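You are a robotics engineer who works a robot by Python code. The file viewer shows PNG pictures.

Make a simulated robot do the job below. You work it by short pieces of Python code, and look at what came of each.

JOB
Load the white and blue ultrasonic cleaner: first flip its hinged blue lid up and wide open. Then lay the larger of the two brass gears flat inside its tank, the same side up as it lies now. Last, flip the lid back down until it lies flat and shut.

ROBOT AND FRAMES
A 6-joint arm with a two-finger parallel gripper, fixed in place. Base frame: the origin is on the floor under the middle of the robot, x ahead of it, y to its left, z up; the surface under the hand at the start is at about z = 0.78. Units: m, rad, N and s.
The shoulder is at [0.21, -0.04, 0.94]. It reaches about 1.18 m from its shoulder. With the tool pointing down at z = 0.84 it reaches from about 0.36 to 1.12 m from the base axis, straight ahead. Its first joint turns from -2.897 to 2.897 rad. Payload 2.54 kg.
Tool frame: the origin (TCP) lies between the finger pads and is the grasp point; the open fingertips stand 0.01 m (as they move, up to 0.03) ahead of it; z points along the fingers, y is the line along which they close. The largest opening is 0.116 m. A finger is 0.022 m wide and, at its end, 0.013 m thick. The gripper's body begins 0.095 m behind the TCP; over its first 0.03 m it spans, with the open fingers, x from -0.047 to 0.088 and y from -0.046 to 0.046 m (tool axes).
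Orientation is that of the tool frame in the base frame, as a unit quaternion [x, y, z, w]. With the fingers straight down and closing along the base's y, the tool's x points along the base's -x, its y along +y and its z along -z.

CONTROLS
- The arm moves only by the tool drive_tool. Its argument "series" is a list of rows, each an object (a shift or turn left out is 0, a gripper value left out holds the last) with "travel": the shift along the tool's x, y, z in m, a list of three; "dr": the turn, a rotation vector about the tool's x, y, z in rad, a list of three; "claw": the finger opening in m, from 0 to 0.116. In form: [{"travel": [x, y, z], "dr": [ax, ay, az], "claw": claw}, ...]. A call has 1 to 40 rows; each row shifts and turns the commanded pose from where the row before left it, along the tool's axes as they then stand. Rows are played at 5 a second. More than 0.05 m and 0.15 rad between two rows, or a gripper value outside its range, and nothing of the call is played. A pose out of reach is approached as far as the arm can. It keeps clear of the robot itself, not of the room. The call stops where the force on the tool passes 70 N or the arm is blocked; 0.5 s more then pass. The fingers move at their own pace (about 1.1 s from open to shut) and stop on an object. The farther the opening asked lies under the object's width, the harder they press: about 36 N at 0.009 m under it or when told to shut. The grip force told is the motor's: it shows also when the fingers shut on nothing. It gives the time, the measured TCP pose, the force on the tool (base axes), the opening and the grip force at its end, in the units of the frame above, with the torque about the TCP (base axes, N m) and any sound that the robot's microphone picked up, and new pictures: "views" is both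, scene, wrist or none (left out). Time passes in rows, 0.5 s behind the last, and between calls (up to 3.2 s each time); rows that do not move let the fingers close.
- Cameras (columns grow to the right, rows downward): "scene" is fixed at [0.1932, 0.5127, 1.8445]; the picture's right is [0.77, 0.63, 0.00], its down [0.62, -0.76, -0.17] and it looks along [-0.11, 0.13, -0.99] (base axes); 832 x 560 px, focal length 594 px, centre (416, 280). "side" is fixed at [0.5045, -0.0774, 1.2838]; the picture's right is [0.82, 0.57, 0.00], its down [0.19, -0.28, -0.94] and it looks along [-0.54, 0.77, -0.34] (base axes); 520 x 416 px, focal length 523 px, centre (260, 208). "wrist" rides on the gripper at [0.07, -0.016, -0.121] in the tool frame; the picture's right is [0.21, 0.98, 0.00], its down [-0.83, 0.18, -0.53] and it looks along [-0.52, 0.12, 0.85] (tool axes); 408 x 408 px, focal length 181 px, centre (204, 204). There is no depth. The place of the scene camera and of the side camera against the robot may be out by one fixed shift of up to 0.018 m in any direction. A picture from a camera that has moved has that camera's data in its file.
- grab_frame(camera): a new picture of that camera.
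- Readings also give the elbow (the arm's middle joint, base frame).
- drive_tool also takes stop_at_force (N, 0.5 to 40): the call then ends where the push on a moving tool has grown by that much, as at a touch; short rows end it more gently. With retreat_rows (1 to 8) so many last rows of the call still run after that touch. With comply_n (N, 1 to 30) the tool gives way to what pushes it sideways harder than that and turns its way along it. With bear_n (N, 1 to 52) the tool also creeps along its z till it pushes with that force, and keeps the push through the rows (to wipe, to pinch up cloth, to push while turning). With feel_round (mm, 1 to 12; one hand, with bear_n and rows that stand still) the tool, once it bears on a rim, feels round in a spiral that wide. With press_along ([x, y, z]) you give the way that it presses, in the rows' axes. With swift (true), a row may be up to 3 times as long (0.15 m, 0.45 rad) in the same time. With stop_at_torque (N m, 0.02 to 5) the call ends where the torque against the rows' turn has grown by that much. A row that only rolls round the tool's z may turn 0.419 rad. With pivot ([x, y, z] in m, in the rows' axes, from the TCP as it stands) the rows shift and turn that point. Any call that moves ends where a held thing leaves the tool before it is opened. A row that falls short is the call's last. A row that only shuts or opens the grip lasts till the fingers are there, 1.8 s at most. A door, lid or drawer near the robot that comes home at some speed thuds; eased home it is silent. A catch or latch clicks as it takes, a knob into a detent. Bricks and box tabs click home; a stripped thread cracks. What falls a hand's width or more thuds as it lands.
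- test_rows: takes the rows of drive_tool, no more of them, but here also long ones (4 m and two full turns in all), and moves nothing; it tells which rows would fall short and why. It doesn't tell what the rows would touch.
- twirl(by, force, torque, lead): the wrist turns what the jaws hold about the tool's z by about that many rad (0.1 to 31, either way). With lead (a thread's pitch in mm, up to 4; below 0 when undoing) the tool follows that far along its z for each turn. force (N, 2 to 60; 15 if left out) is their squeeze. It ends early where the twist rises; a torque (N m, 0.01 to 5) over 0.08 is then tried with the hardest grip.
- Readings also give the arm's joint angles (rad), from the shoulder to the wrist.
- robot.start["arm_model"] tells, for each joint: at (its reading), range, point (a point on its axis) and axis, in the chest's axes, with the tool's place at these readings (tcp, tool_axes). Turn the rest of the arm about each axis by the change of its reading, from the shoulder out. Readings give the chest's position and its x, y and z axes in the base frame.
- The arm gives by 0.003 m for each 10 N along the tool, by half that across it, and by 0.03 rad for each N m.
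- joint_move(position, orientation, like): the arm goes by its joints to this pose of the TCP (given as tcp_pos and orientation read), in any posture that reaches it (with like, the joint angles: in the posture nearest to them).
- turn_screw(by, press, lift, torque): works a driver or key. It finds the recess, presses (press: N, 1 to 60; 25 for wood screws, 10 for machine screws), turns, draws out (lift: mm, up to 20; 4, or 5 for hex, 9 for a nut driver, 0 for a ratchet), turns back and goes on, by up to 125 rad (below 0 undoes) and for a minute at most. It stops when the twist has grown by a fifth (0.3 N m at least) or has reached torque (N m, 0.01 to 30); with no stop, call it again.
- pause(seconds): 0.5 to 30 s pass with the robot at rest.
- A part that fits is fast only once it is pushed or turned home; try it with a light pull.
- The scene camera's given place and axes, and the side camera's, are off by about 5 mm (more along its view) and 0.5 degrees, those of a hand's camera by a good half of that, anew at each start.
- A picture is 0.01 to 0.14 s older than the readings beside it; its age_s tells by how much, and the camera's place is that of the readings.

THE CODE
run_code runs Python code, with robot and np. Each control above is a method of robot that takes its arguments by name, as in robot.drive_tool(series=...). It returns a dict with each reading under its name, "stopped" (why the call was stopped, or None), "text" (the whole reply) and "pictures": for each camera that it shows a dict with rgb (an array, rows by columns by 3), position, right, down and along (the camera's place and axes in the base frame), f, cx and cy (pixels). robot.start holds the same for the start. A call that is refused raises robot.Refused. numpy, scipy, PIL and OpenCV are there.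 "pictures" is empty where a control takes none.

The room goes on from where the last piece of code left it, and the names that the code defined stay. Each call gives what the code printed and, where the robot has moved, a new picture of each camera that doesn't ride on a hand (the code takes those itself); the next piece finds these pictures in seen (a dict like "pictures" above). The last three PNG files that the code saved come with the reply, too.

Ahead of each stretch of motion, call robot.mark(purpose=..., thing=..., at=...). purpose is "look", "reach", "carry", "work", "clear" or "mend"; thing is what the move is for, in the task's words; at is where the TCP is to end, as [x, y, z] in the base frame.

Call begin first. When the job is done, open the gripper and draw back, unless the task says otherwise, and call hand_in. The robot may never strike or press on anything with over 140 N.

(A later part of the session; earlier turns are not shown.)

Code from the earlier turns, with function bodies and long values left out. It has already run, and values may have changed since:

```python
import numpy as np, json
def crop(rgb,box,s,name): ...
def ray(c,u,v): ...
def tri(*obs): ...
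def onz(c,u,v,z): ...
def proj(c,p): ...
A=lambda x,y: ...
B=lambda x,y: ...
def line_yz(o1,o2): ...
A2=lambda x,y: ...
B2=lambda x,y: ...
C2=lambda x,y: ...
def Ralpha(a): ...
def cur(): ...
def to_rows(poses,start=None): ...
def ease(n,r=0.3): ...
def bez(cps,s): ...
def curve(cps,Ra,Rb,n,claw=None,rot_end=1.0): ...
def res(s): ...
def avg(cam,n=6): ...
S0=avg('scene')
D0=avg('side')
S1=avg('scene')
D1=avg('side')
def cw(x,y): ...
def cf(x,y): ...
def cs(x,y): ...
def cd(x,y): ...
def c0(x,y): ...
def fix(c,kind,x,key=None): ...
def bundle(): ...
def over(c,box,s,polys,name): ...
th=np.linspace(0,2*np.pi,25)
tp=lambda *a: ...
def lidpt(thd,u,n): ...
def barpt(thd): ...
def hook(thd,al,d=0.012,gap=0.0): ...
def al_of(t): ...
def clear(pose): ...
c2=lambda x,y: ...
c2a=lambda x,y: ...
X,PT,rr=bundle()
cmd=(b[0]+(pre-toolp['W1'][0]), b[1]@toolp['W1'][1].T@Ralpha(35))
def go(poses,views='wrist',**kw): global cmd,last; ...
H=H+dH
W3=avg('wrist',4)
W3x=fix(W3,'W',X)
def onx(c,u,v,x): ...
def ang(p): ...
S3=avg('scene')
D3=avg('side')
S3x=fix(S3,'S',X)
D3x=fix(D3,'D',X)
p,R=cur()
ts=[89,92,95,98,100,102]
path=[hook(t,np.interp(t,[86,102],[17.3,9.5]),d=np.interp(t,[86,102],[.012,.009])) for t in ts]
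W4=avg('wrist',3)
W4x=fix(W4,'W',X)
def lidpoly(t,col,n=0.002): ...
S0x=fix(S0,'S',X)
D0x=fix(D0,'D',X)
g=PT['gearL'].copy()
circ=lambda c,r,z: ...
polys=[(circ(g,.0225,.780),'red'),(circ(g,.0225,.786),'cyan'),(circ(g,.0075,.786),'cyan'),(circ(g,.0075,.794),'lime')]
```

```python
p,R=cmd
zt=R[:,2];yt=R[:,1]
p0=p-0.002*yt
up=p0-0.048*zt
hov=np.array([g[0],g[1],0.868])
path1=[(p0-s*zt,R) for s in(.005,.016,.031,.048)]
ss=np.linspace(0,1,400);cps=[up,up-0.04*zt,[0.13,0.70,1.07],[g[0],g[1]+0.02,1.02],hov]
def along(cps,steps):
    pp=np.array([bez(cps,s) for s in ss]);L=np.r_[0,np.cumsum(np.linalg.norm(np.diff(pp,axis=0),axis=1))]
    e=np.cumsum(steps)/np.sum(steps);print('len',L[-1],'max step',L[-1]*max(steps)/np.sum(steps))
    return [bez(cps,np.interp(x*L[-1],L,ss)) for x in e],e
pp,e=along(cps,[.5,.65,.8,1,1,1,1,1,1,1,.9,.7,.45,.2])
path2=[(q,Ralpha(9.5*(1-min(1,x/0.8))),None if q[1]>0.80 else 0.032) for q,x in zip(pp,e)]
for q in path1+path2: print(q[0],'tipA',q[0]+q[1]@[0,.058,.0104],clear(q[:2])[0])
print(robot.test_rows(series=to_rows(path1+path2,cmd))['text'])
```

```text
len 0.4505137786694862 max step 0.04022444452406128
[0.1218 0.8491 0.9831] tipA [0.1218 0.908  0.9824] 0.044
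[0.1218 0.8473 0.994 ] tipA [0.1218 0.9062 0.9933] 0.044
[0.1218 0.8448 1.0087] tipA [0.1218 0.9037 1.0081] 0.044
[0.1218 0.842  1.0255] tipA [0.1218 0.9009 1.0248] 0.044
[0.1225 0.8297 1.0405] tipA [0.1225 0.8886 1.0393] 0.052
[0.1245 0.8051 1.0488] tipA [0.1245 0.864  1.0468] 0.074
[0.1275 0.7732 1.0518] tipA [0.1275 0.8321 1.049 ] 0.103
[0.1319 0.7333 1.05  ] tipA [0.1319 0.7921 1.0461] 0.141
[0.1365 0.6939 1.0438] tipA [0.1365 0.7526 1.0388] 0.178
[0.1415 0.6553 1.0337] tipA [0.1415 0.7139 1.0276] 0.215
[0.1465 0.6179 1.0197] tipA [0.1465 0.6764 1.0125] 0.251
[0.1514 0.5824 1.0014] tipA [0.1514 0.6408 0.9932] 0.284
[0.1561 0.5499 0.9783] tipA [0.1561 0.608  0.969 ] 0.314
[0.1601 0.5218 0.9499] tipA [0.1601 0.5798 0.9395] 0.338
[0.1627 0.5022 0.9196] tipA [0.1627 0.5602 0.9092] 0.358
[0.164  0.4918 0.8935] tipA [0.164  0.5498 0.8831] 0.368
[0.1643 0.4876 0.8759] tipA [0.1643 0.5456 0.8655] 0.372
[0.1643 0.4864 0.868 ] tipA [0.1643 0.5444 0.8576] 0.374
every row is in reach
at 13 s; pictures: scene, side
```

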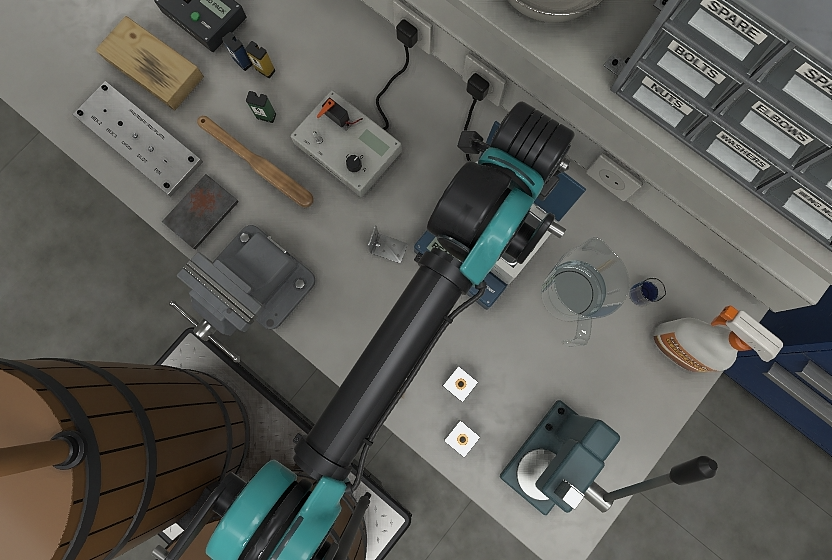

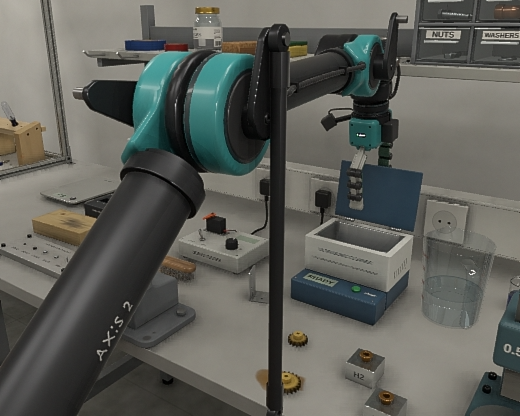

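```python
robot.mark(purpose='clear',thing='blue lid',at=[float(x) for x in path2[0][0]])
r=go(path1+[(up-0.008*zt,R)],views='wrist')
W5=r['pictures']['wrist']
over(fix(W5,'W',X),(0,0,408,408),2,[lidpoly(100,'red')],'a.png')
if not r['stopped']:
    robot.mark(purpose='reach',thing='larger brass gear',at=[float(x) for x in hov])
    r=go(path2)
    W6=avg('wrist',4);W6x=fix(W6,'W',X)
    over(W6x,(120,100,300,300),5.5,polys,'b.png')
    D6x=fix(avg('side',4),'D',X);over(D6x,(240,290,340,410),8,polys,'c.png')
```

```text
time: 14.7
tcp_pos: [0.1214, 0.8387, 1.0362]
orientation: [0.0, 0.996, 0.086, 0.0]
contact_force: [-0.5, 0.2, -0.7]
ft_torque: [0.0, 0.01, 0.01]
gripper_width: 0.116
gripper_force: 0.0
joint angles: [-1.677, 0.906, 0.0, 1.401, -0.019, 1.398, 1.679]
elbow: [0.1739, 0.3067, 1.2128]
joints allow a turn about the tool's z of: [1.222, -4.538]
chest position: [0.2089, 0.003, 0.9392]
chest axes: [[1.0, 0.0, -0.0004], [0.0, 1.0, -0.0023], [0.0004, 0.0023, 1.0]]
aim [0.1218 0.8407 1.0334] stopped None
time: 17.9
tcp_pos: [0.1643, 0.4852, 0.8713]
orientation: [0.0, 1.0, 0.002, 0.001]
contact_force: [0.0, 0.2, 0.3]
ft_torque: [0.0, -0.02, 0.01]
gripper_width: 0.0315
gripper_force: 0.1
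joint angles: [-1.66, 0.278, 0.0, 2.262, -0.003, 1.567, 1.66]
elbow: [0.1987, 0.0808, 1.3667]
joints allow a turn about the tool's z of: [1.222, -4.538]
chest position: [0.2106, 0.0013, 0.9391]
chest axes: [[1.0, 0.0, -0.0004], [0.0, 1.0, -0.0012], [0.0004, 0.0012, 1.0]]
aim [0.1643 0.4864 0.868 ] stopped None
at 18 s; pictures: scene, side, a.png, b.png, c.png
```

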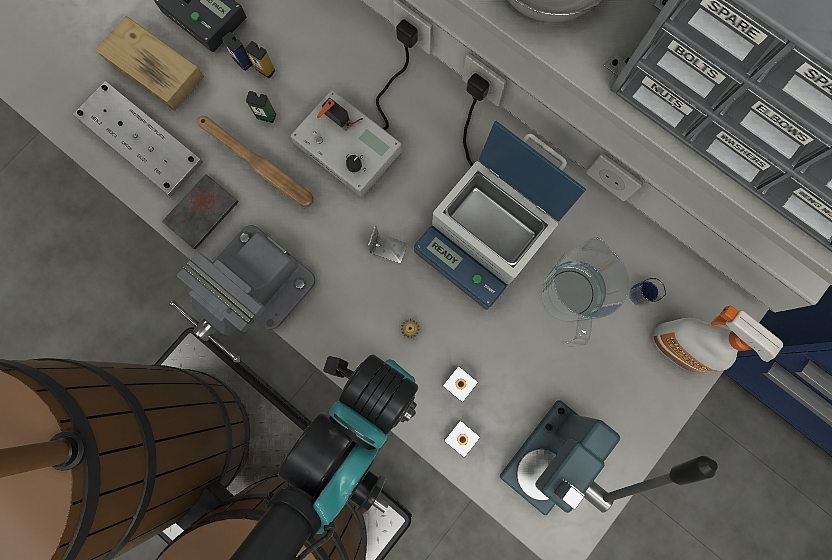

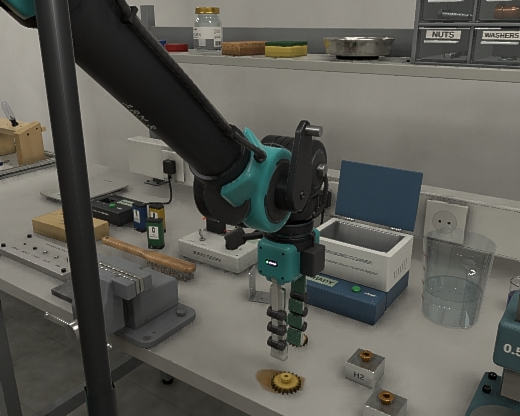

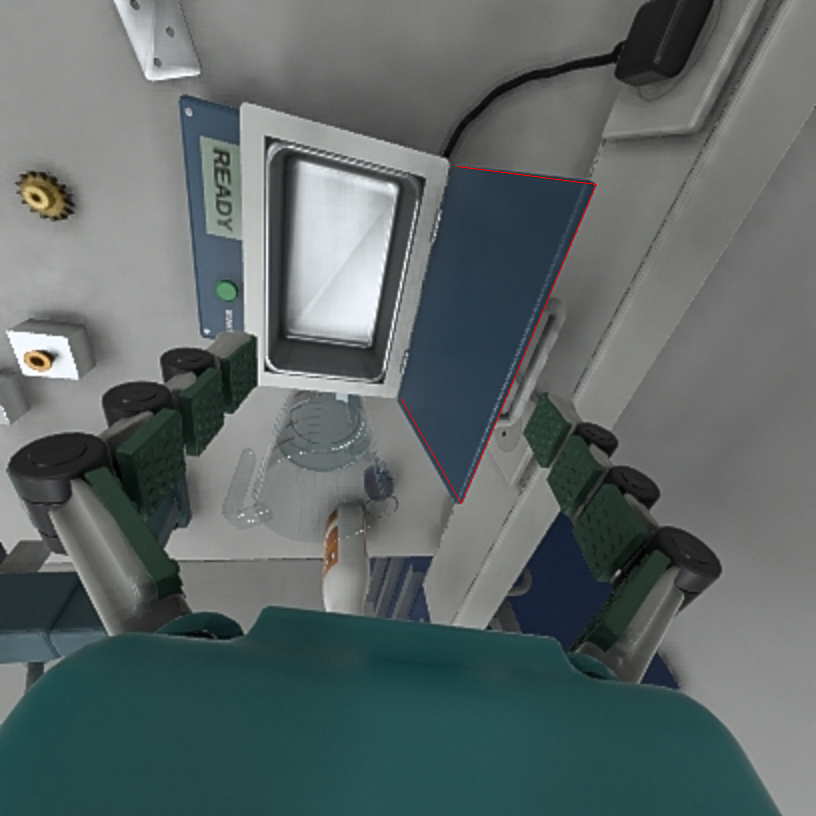

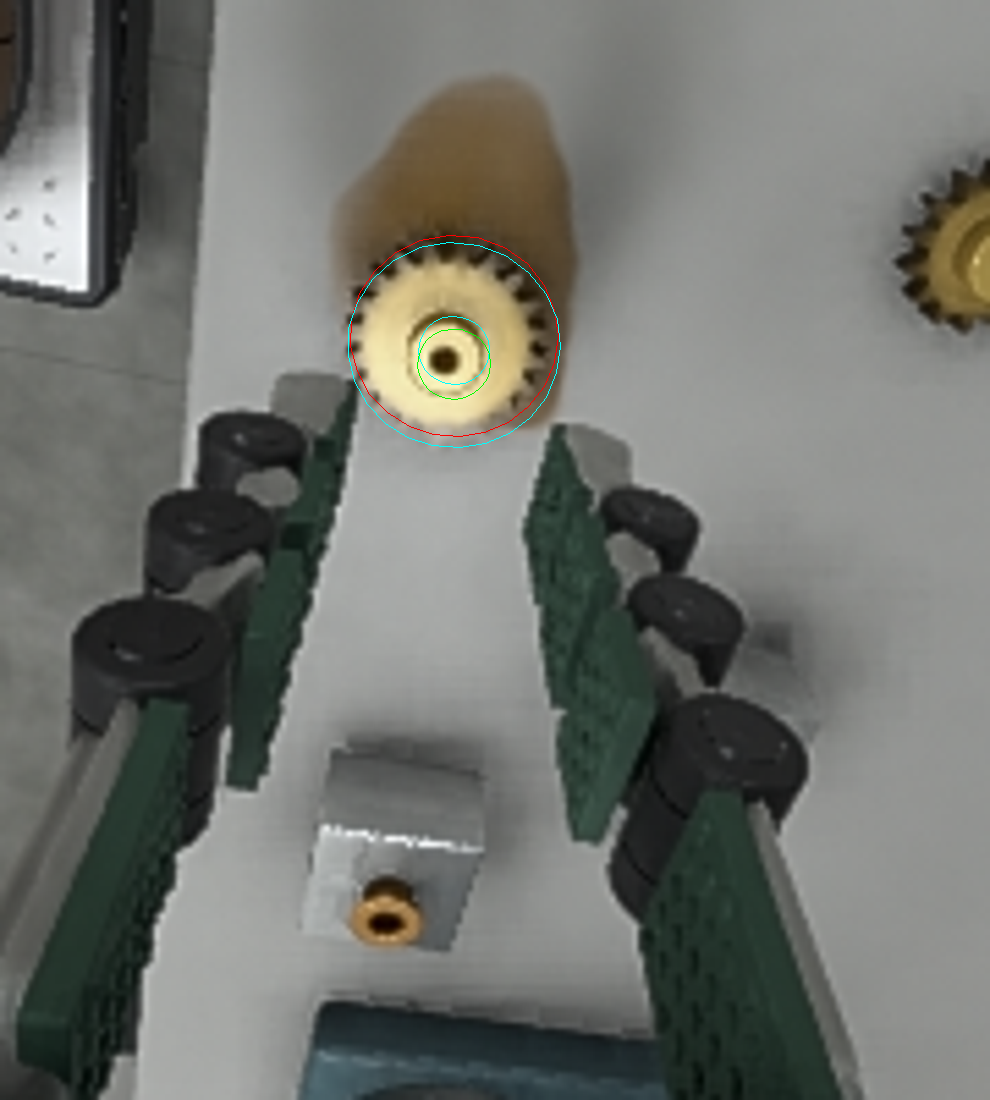

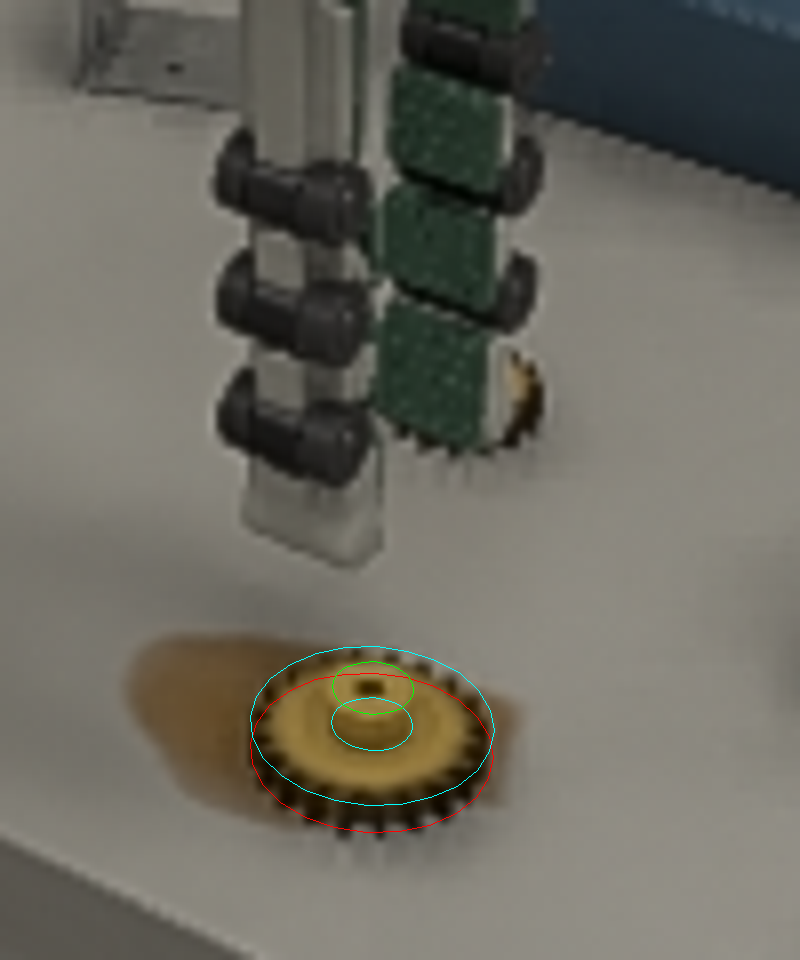

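```python
p,R=cur();c6=lambda x,y:(120+x/5.5,100+y/5.5);c6d=lambda x,y:(240+x/8,290+y/8)
def tool_on_x(c,o,x):
    a,d=ray(c,*o);a=R.T@(a-p);d=R.T@d;return a+d*(x-a[0])/d[0]
for o,x in(((357,381),.0105),((555,424),.0105),((524,530),-.0105)): print(tool_on_x(W6x,c6(*o),x))
q,e=tri((W6x,)+c6(524,530),(D6x,)+c6d(480,449));print('tip by two views',R.T@(q-p),e)
q,e=tri((W6x,)+c6(555,424),(D6x,)+c6d(378,417));print('tip by two views',R.T@(q-p),e)
q,e=tri((W6x,)+c6(444,359),(D6x,)+c6d(371,688),(S0x,370+415/20,370+399/20));print('hub',q,e,onz(W6x,*c6(444,359),.794))
q,e=tri((W6x,)+c6(444,359),(D6x,)+c6d(371,688));print('hub',q,e)
over(fix(avg('scene',3),'S',X),(400,110,600,320),5,[lidpoly(100,'red'),([barpt(100)+[-.03,0,0],barpt(100)+[.03,0,0]],'red'),([[.055,.777,.835],[.187,.777,.835],[.187,.853,.835],[.055,.853,.835],[.055,.777,.835]],'yellow')],'a.png')
```

```text
[ 0.0105 -0.0168  0.0325]
[0.0105 0.0157 0.0317]
[-0.0105  0.016   0.033 ]
tip by two views [-0.0106  0.0167  0.0311] [0.0014, 0.0014]
tip by two views [0.0101 0.0161 0.0316] [0.0006, 0.0006]
hub [0.1642 0.4854 0.7941] [0.0014, 0.0005, 0.0009] [0.1636 0.4841 0.794 ]
hub [0.164  0.4847 0.7946] [0.0008, 0.0008]
at 18 s; pictures: a.png
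```

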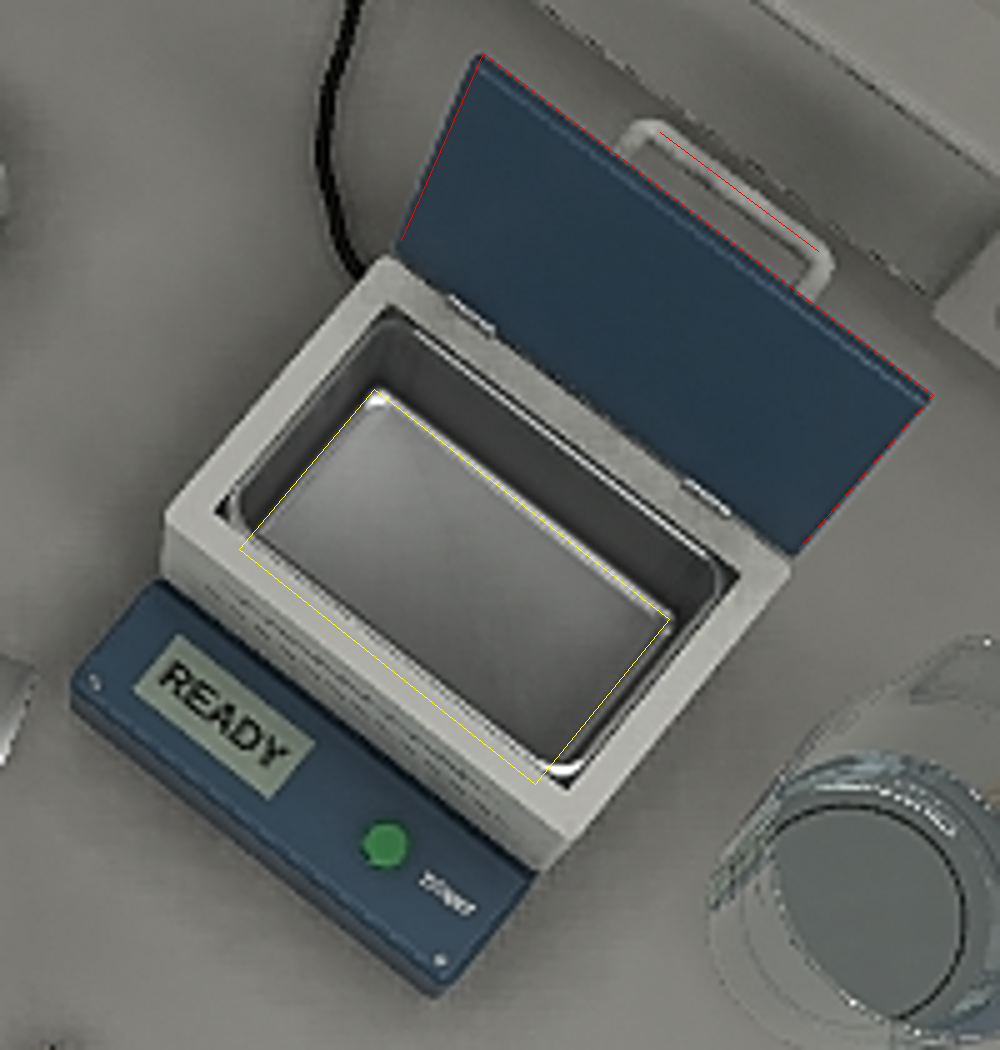

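```python
gp=np.array([0.164,0.4852,0.8178]);Rd=Ralpha(0)
robot.mark(purpose='reach',thing='larger brass gear',at=[float(x) for x in gp])
r=go([(gp+[0,0,dz],Rd) for dz in(.042,.028,.015,.008)]+[(gp+[0,0,dz],Rd) for dz in(.003,0)],stop_at_force=5)
z=r['tcp_pos'][2]
if not r['stopped'] and z<0.8205:
    r=go([(gp,Rd,0.009)])
Wg=avg('wrist',3);over(fix(Wg,'W',X),(130,120,290,280),6,[],'a.png')
over(fix(avg('side',3),'D',X),(250,320,325,405),11,[],'b.png')
```

```text
time: 20.3
tcp_pos: [0.1643, 0.4862, 0.8216]
orientation: [0.0, 1.0, 0.001, 0.001]
contact_force: [0.4, -0.7, -0.9]
ft_torque: [0.01, 0.05, 0.02]
gripper_width: 0.0315
gripper_force: 0.0
joint angles: [-1.662, 0.36, 0.0, 2.393, -0.003, 1.567, 1.662]
elbow: [0.196, 0.1165, 1.3571]
joints allow a turn about the tool's z of: [1.222, -4.538]
chest position: [0.2106, 0.0014, 0.9391]
chest axes: [[1.0, 0.0, -0.0004], [0.0, 1.0, -0.0012], [0.0004, 0.0012, 1.0]]
aim [0.164  0.4852 0.8178] stopped None
at 20 s; pictures: scene, side, a.png, b.png
```

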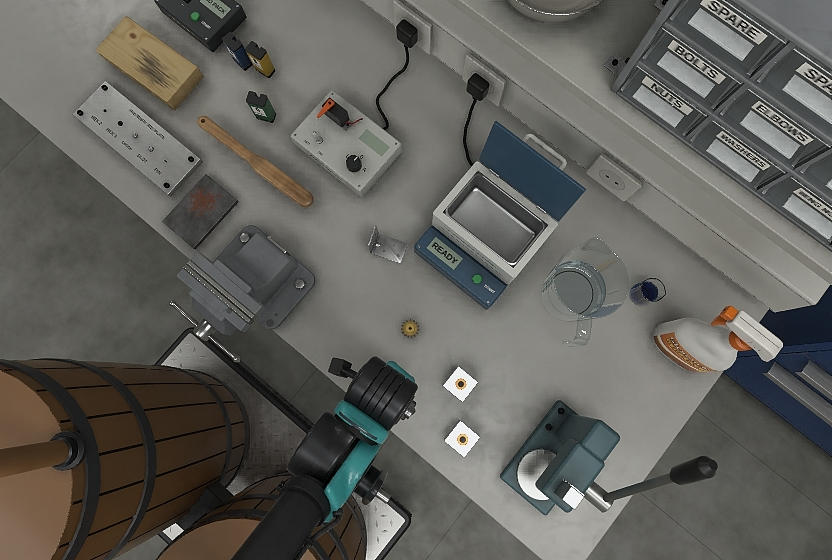

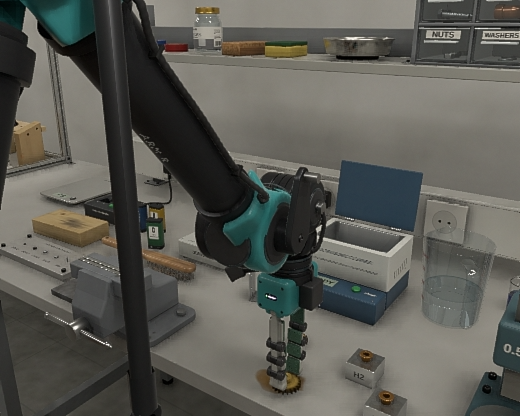

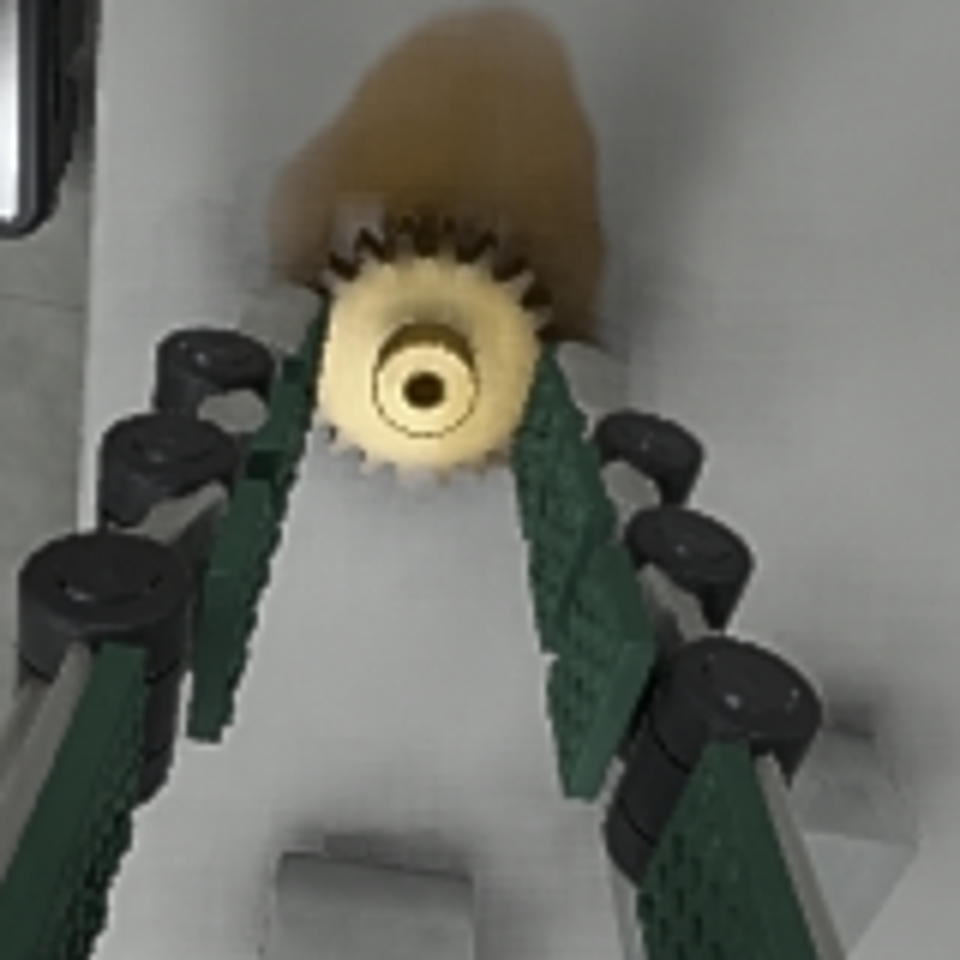

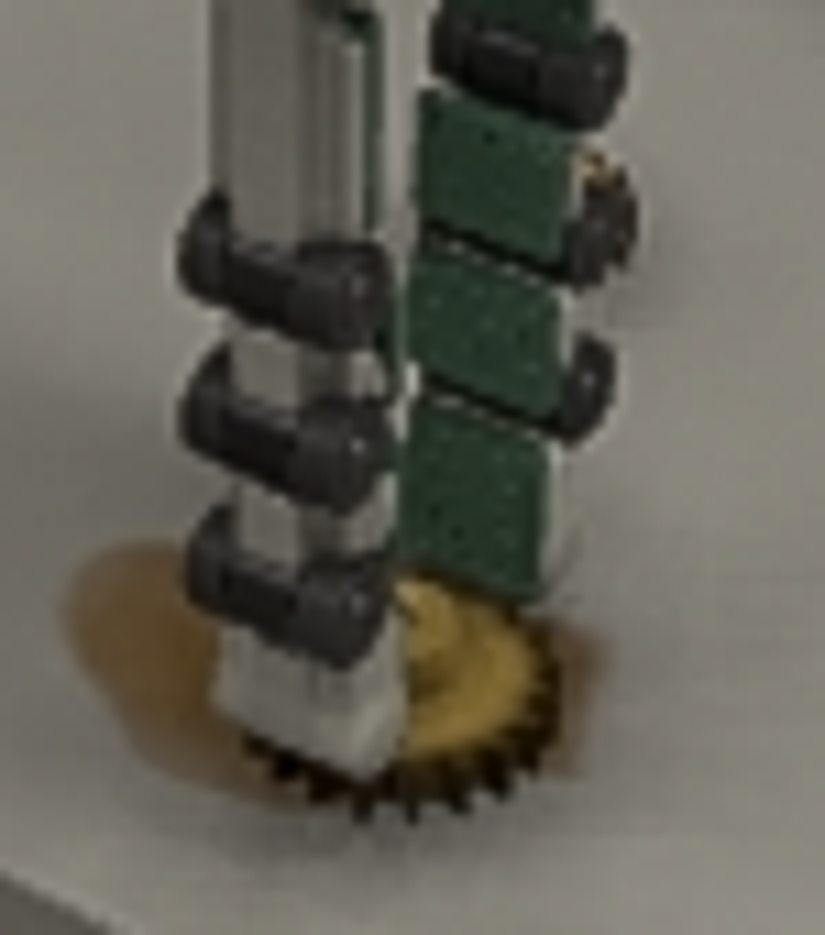

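```python
wn=robot.grab_frame(camera='wrist')['pictures']['wrist']
dz=wn['position'][2]-r['pictures']['wrist']['position'][2];znow=r['tcp_pos'][2]+dz;print('now z',znow)
gp2=gp+[0,-0.0007,0.8186-znow]
robot.mark(purpose='reach',thing='larger brass gear',at=[0.164,0.4852,0.8186])
r=go([(gp2,Rd)],stop_at_force=5)
if r['tcp_pos'][2]<0.8203:
    r=go([(cmd[0],Rd,0.009)])
Wg=avg('wrist',3);over(fix(Wg,'W',X),(130,120,290,280),6,[],'a.png')
over(fix(avg('side',3),'D',X),(250,320,325,405),11,[],'b.png')
```

```text
now z 0.8216
time: 20.9
tcp_pos: [0.165, 0.4839, 0.8174]
orientation: [0.0, 1.0, 0.001, 0.001]
contact_force: [0.3, 0.6, -0.6]
ft_torque: [-0.01, 0.0, -0.01]
gripper_width: 0.0315
gripper_force: 0.0
joint angles: [-1.66, 0.365, 0.0, 2.403, -0.002, 1.567, 1.662]
elbow: [0.1955, 0.1194, 1.3534]
joints allow a turn about the tool's z of: [1.222, -4.538]
chest position: [0.2106, 0.0013, 0.9391]
chest axes: [[1.0, 0.0, -0.0004], [0.0, 1.0, -0.0012], [0.0004, 0.0012, 1.0]]
aim [0.164  0.4845 0.8148] stopped None
time: 21.9
tcp_pos: [0.1647, 0.4841, 0.8173]
orientation: [0.001, 1.0, 0.0, 0.0]
contact_force: [0.0, 0.5, 1.3]
mean force: [0.24, -0.05, 0.88]
ft_torque: [0.03, -0.03, 0.0]
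gripper_width: 0.0159
gripper_force: 23.7
joint angles: [-1.66, 0.365, 0.0, 2.403, -0.002, 1.571, 1.66]
elbow: [0.1939, 0.1189, 1.3555]
joints allow a turn about the tool's z of: [1.222, -4.538]
chest position: [0.2106, 0.0013, 0.9391]
chest axes: [[1.0, 0.0, -0.0004], [0.0, 1.0, -0.0012], [0.0004, 0.0012, 1.0]]
aim [0.164  0.4845 0.8148] stopped None
at 22 s; pictures: scene, side, a.png, b.png
```

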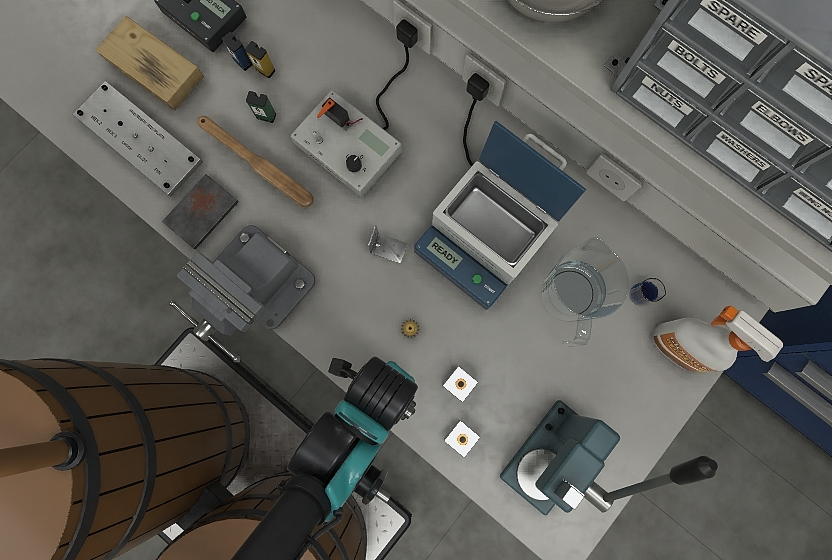

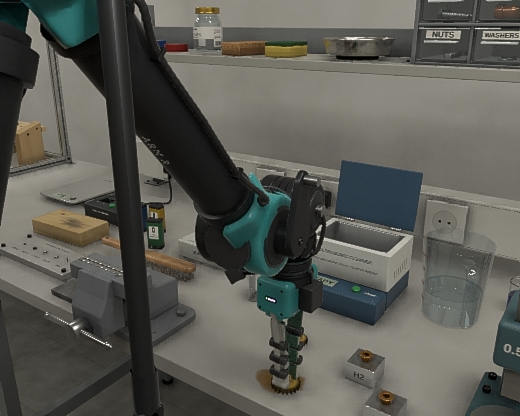

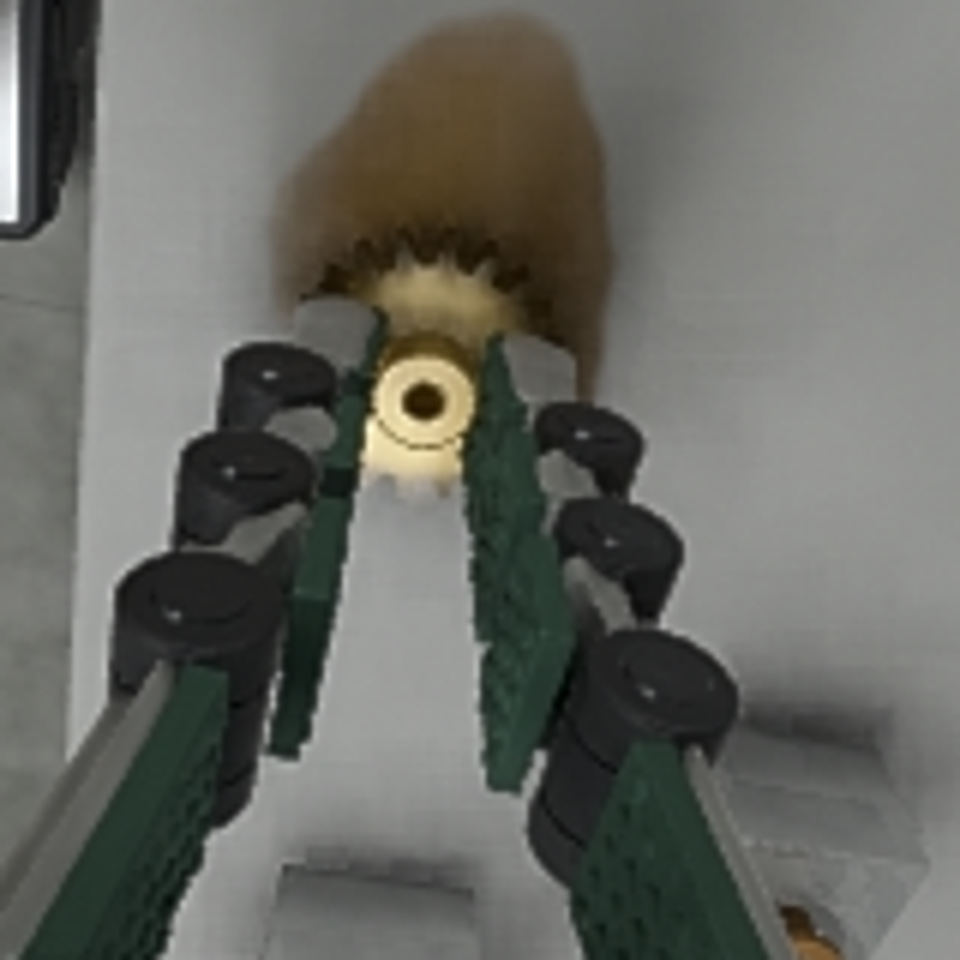

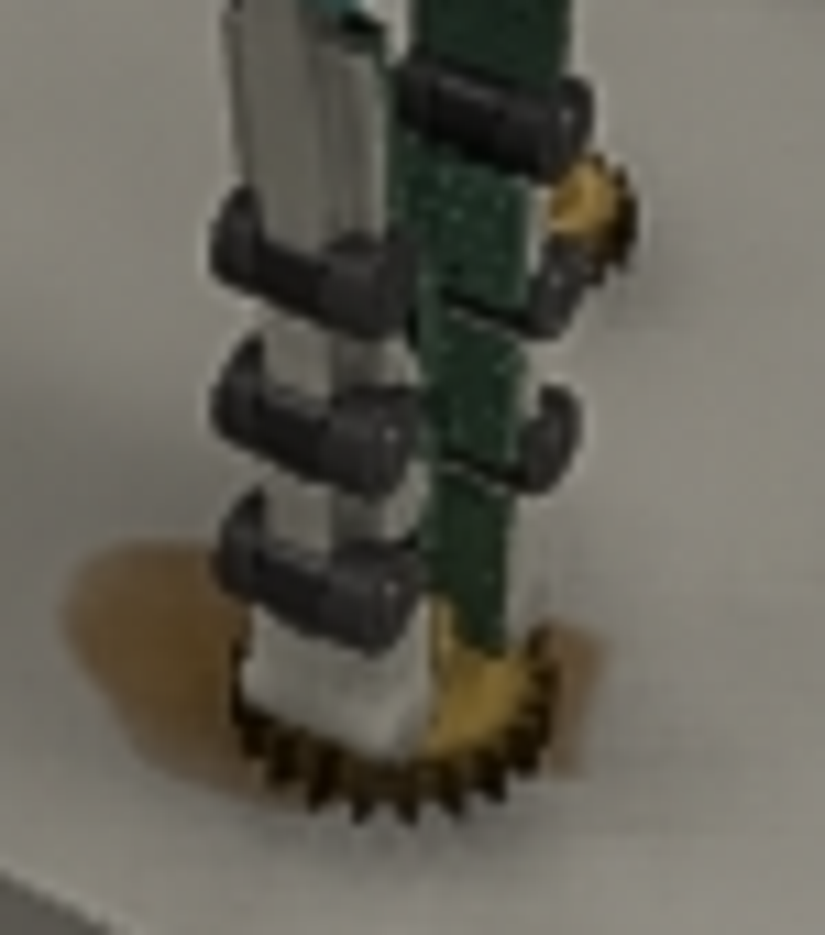

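```python
tk=np.array([0.121,0.814,0.944]);p=cmd[0]
cps=[p,p+[0,0,0.15],[0.135,0.66,1.0],[tk[0],tk[1],1.01],tk]
pp,e=along(cps,[.15,.35,.6,.85,1,1,1,1,1,1,.9,.75,.6,.45,.3,.12])
path=[(q,Rd) for q in pp]
for q in path: print(q[0],'gear bottom',round(q[0][2]-.0373,3),clear(q)[0])
t=robot.test_rows(series=to_rows(path,cmd))['text'];print(t)
assert all(q[0][2]-.0373>0.915 for q in path if .72<q[0][1]<.80) and 'every row' in t
robot.mark(purpose='carry',thing='larger brass gear',at=[0.121,0.814,0.872])
r=go(path)
W7x=fix(avg('wrist',3),'W',X);p,R=cur()
fl=[[.055,.777,.835],[.187,.777,.835],[.187,.853,.835],[.055,.853,.835],[.055,.777,.835]]
rim=[[.048,.768,.8945],[.194,.768,.8945],[.194,.861,.8945],[.048,.861,.8945],[.048,.768,.8945]]
over(W7x,(80,40,330,290),4,[(fl,'yellow'),(rim,'red'),(circ(p,.022,.835),'lime')],'a.png')
over(fix(avg('side',3),'D',X),(290,140,430,300),6,[(rim,'red')],'b.png')
```

```text
len 0.4400667369237743 max step 0.03975309276637527
[0.164  0.4846 0.8208] gear bottom 0.783 0.375
[0.1638 0.4857 0.8346] gear bottom 0.797 0.374
[0.163  0.4906 0.8579] gear bottom 0.821 0.369
[0.1608 0.5044 0.8886] gear bottom 0.851 0.356
[0.157  0.5295 0.9191] gear bottom 0.882 0.331
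[0.1524 0.5609 0.9428] gear bottom 0.906 0.299
[0.1474 0.596  0.9607] gear bottom 0.923 0.264
[0.1423 0.6333 0.9736] gear bottom 0.936 0.227
[0.1373 0.6717 0.9822] gear bottom 0.945 0.188
[0.1324 0.7109 0.9867] gear bottom 0.949 0.149
[0.1282 0.7464 0.9865] gear bottom 0.949 0.114
[0.1249 0.7756 0.9817] gear bottom 0.944 0.084
[0.1226 0.7974 0.9725] gear bottom 0.935 0.063
[0.1214 0.8099 0.96  ] gear bottom 0.923 0.05
[0.121  0.8137 0.9488] gear bottom 0.911 0.046
[0.121 0.814 0.944] gear bottom 0.907 0.046
every row is in reach
time: 25.3
tcp_pos: [0.1201, 0.8147, 0.9458]
orientation: [0.001, 1.0, 0.0, 0.001]
contact_force: [-0.3, 0.4, -0.4]
ft_torque: [-0.02, -0.02, 0.0]
gripper_width: 0.0159
gripper_force: 23.3
joint angles: [-1.676, 0.949, 0.0, 1.585, -0.002, 1.569, 1.676]
elbow: [0.1736, 0.3212, 1.1984]
joints allow a turn about the tool's z of: [1.222, -4.538]
chest position: [0.2099, 0.0015, 0.939]
chest axes: [[1.0, 0.0, -0.0004], [0.0, 1.0, -0.0024], [0.0004, 0.0024, 1.0]]
aim [0.121 0.814 0.944] stopped None
at 25 s; pictures: scene, side, a.png, b.png
```

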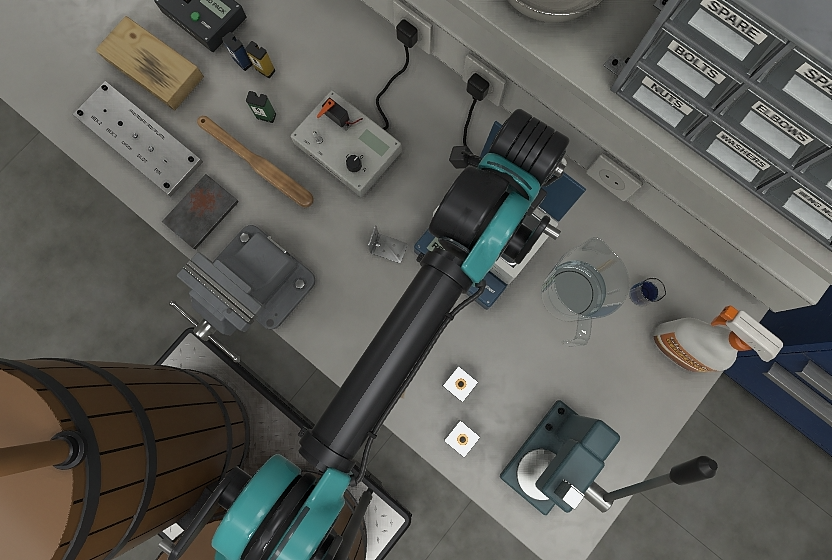

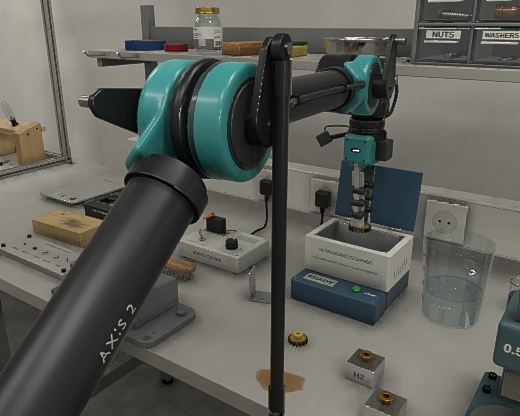

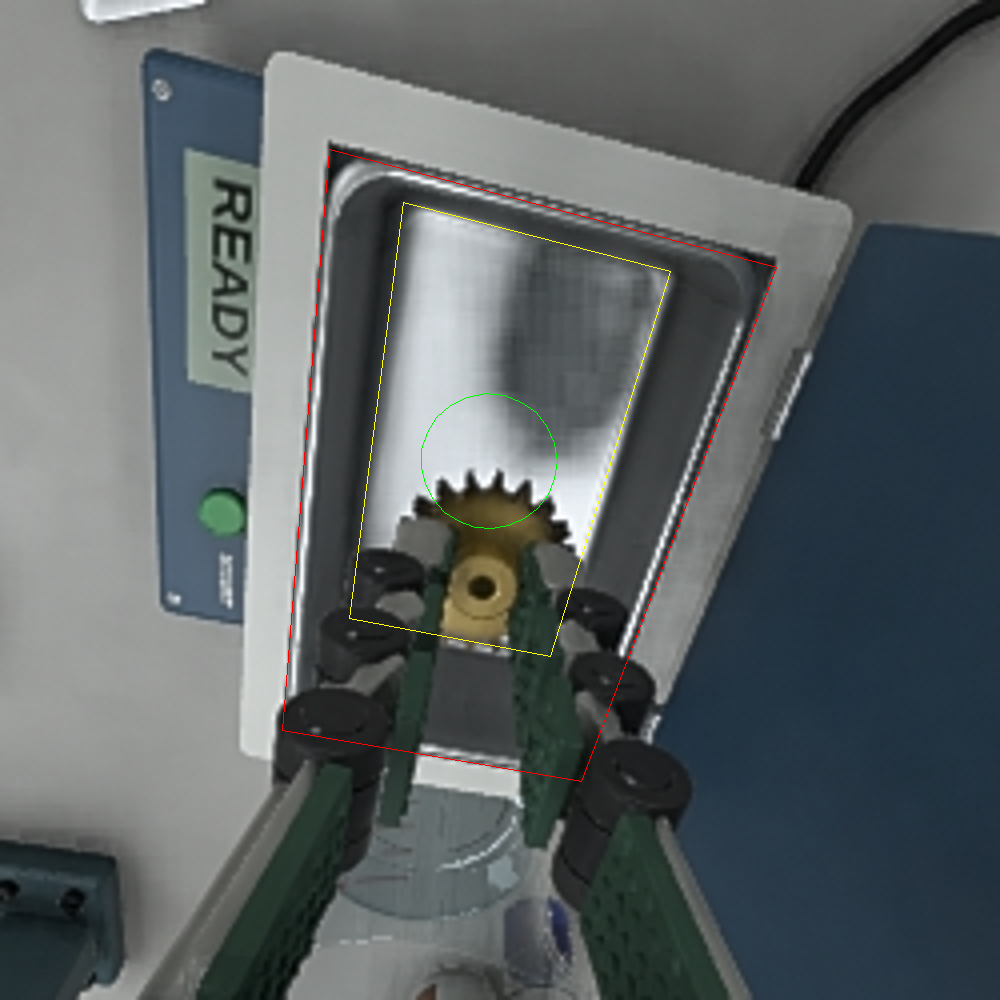

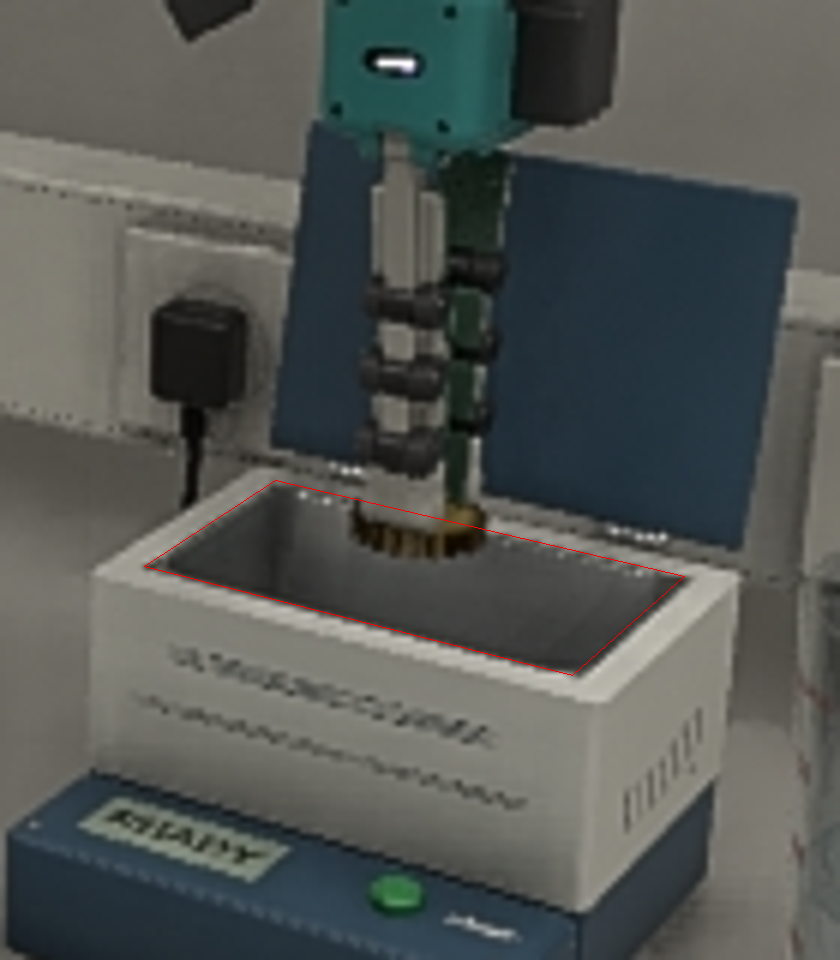

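```python
robot.mark(purpose='carry',thing='larger brass gear',at=[0.121,0.814,0.872])
zs=[.937,.922,.905,.892,.886]
r=go([(np.array([.121,.814,z]),Rd) for z in zs],views='none')
if not r['stopped'] and abs(r['contact_force'][2])<3:
    r=go([(np.array([.121,.814,z]),Rd) for z in np.r_[.882,np.arange(.879,.855,-.002)]],stop_at_force=3)
W8x=fix(avg('wrist',3),'W',X);p,R=cur()
over(W8x,(80,40,330,290),4,[(fl,'yellow'),(rim,'red')],'a.png')
```

```text
time: 26.8
tcp_pos: [0.1214, 0.8129, 0.888]
orientation: [0.001, 1.0, 0.0, 0.001]
contact_force: [0.0, -0.1, -1.5]
ft_torque: [0.0, -0.02, 0.01]
gripper_width: 0.0159
gripper_force: 23.6
joint angles: [-1.676, 0.96, 0.0, 1.721, -0.002, 1.569, 1.676]
elbow: [0.1726, 0.3223, 1.1941]
joints allow a turn about the tool's z of: [1.222, -4.538]
chest position: [0.2098, 0.0015, 0.939]
chest axes: [[1.0, 0.0, -0.0004], [0.0, 1.0, -0.0024], [0.0004, 0.0024, 1.0]]
aim [0.121 0.814 0.886] stopped None
time: 29.1
tcp_pos: [0.1206, 0.8134, 0.8722]
orientation: [0.001, 1.0, 0.0, 0.001]
contact_force: [-0.5, 0.3, -1.1]
ft_torque: [0.01, 0.0, 0.01]
gripper_width: 0.0159
gripper_force: 23.7
joint angles: [-1.676, 0.969, 0.0, 1.756, -0.002, 1.569, 1.676]
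elbow: [0.1685, 0.3249, 1.1938]
joints allow a turn about the tool's z of: [1.222, -4.538]
chest position: [0.2098, 0.0015, 0.939]
chest axes: [[1.0, 0.0, -0.0004], [0.0, 1.0, -0.0024], [0.0004, 0.0024, 1.0]]
stopped in row 9: the force on the tool changed by as much as was asked; the commanded pose now lies on the row's line, as far along as the tool got
aim [0.121 0.814 0.855] stopped stopped in row 9: the force on the tool changed by as much as was asked; the commanded pose now lies on the row's line, as far along as the tool got
at 29 s; pictures: scene, side, a.png
```

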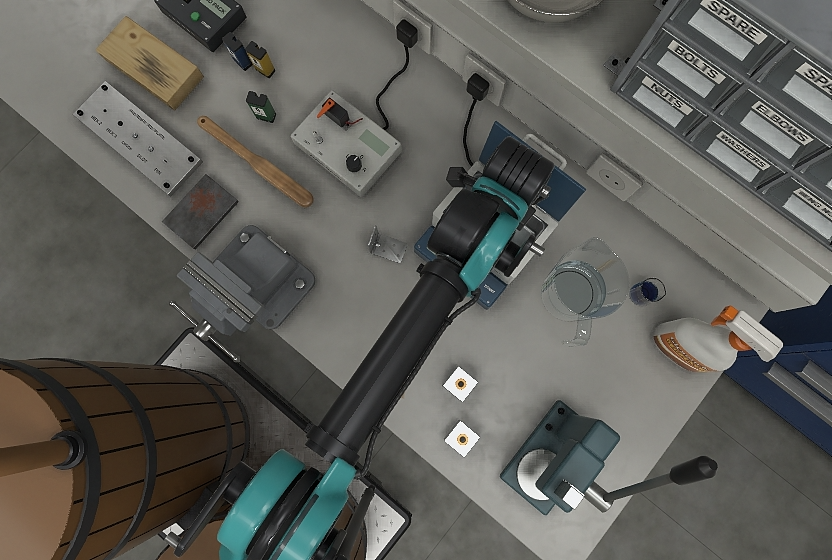

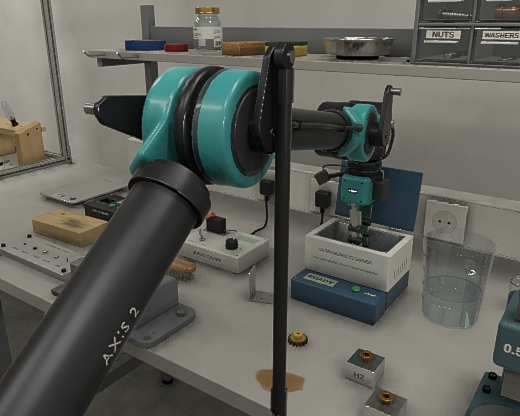

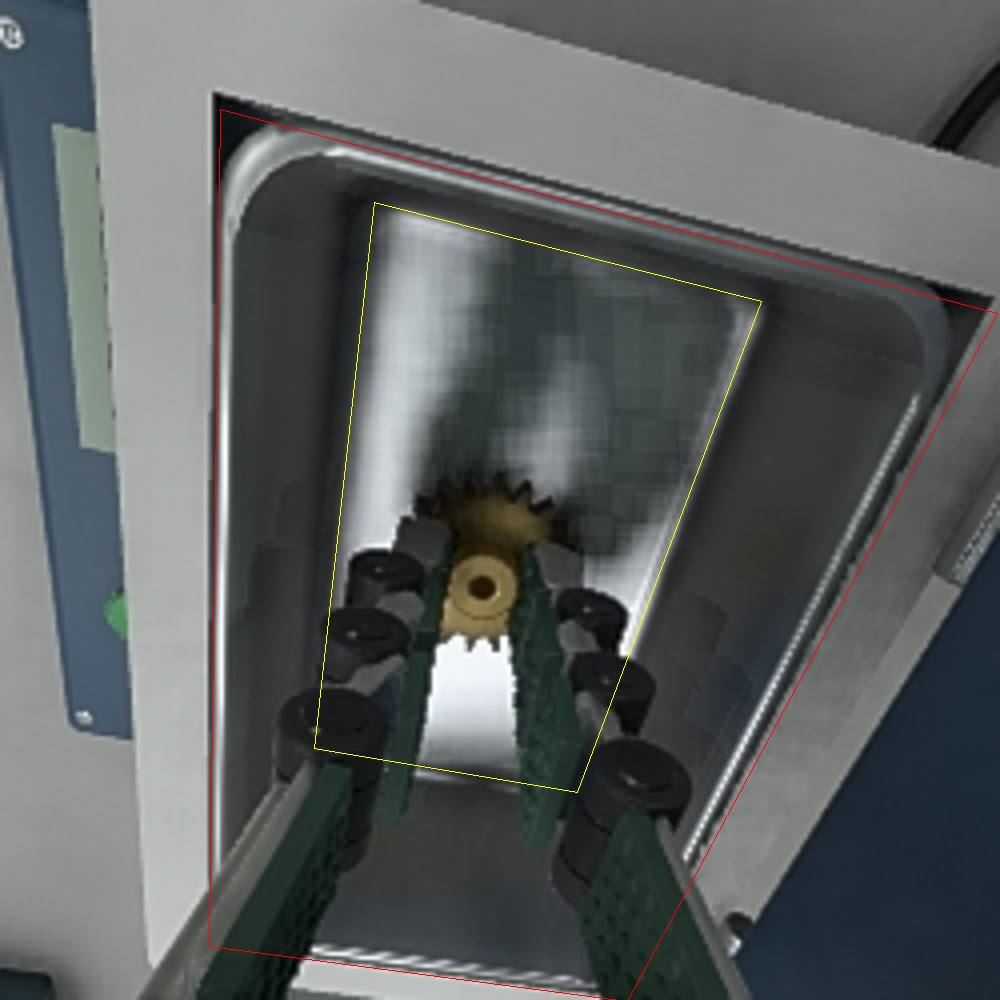

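```python
cmd=(np.array([.121,.814,cur()[0][2]]),Rd)
p=cmd[0]-[0,0,0.002]
robot.mark(purpose='carry',thing='larger brass gear',at=[float(x) for x in p])
r=go([(p,Rd)],views='none')
def edgepose(thd,al,de,gap=0.0):
    R=Ralpha(al);return (lidpt(thd,0.1185,0.002)-R@np.array([0,0.058-gap,0.0104-de]),R)
above=edgepose(100,10,-0.014,0.006);print(above[0],clear(above))
robot.mark(purpose='clear',thing='larger brass gear',at=[0.121,0.812,0.955])
r=go([(p,Rd,0.027),(p,Rd,0.027)]+[(np.array([.121,y,z]),Rd) for y,z in((.814,.876),(.814,.893),(.814,.918),(.813,.942),(.812,.955))])
W9x=fix(avg('wrist',3),'W',X)
over(W9x,(80,40,330,290),4,[(fl,'yellow')],'a.png')
```

```text
time: 29.5
tcp_pos: [0.1204, 0.8134, 0.8721]
orientation: [0.001, 1.0, 0.0, 0.001]
contact_force: [1.0, 0.2, 4.1]
ft_torque: [0.03, 0.04, 0.0]
gripper_width: 0.0159
gripper_force: 23.6
joint angles: [-1.676, 0.97, 0.0, 1.756, -0.002, 1.569, 1.676]
elbow: [0.1685, 0.3249, 1.1938]
joints allow a turn about the tool's z of: [1.222, -4.538]
chest position: [0.2099, 0.0012, 0.939]
chest axes: [[1.0, 0.0, -0.0004], [0.0, 1.0, -0.0022], [0.0004, 0.0022, 1.0]]
aim [0.121  0.814  0.8702] stopped None
[0.1218 0.8428 1.028 ] (np.float64(0.044), np.float64(-0.145))
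time: 32.2
tcp_pos: [0.121, 0.8111, 0.9537]
orientation: [0.001, 1.0, -0.001, 0.0]
contact_force: [-0.6, -0.1, 0.0]
ft_torque: [-0.01, 0.01, -0.02]
gripper_width: 0.0265
gripper_force: 0.0
joint angles: [-1.677, 0.935, 0.0, 1.578, -0.002, 1.571, 1.677]
elbow: [0.1709, 0.3163, 1.2034]
joints allow a turn about the tool's z of: [1.222, -4.538]
chest position: [0.2098, 0.0014, 0.939]
chest axes: [[1.0, 0.0, -0.0004], [0.0, 1.0, -0.0023], [0.0004, 0.0023, 1.0]]
aim [0.121 0.812 0.955] stopped None
at 32 s; pictures: scene, side, a.png
```

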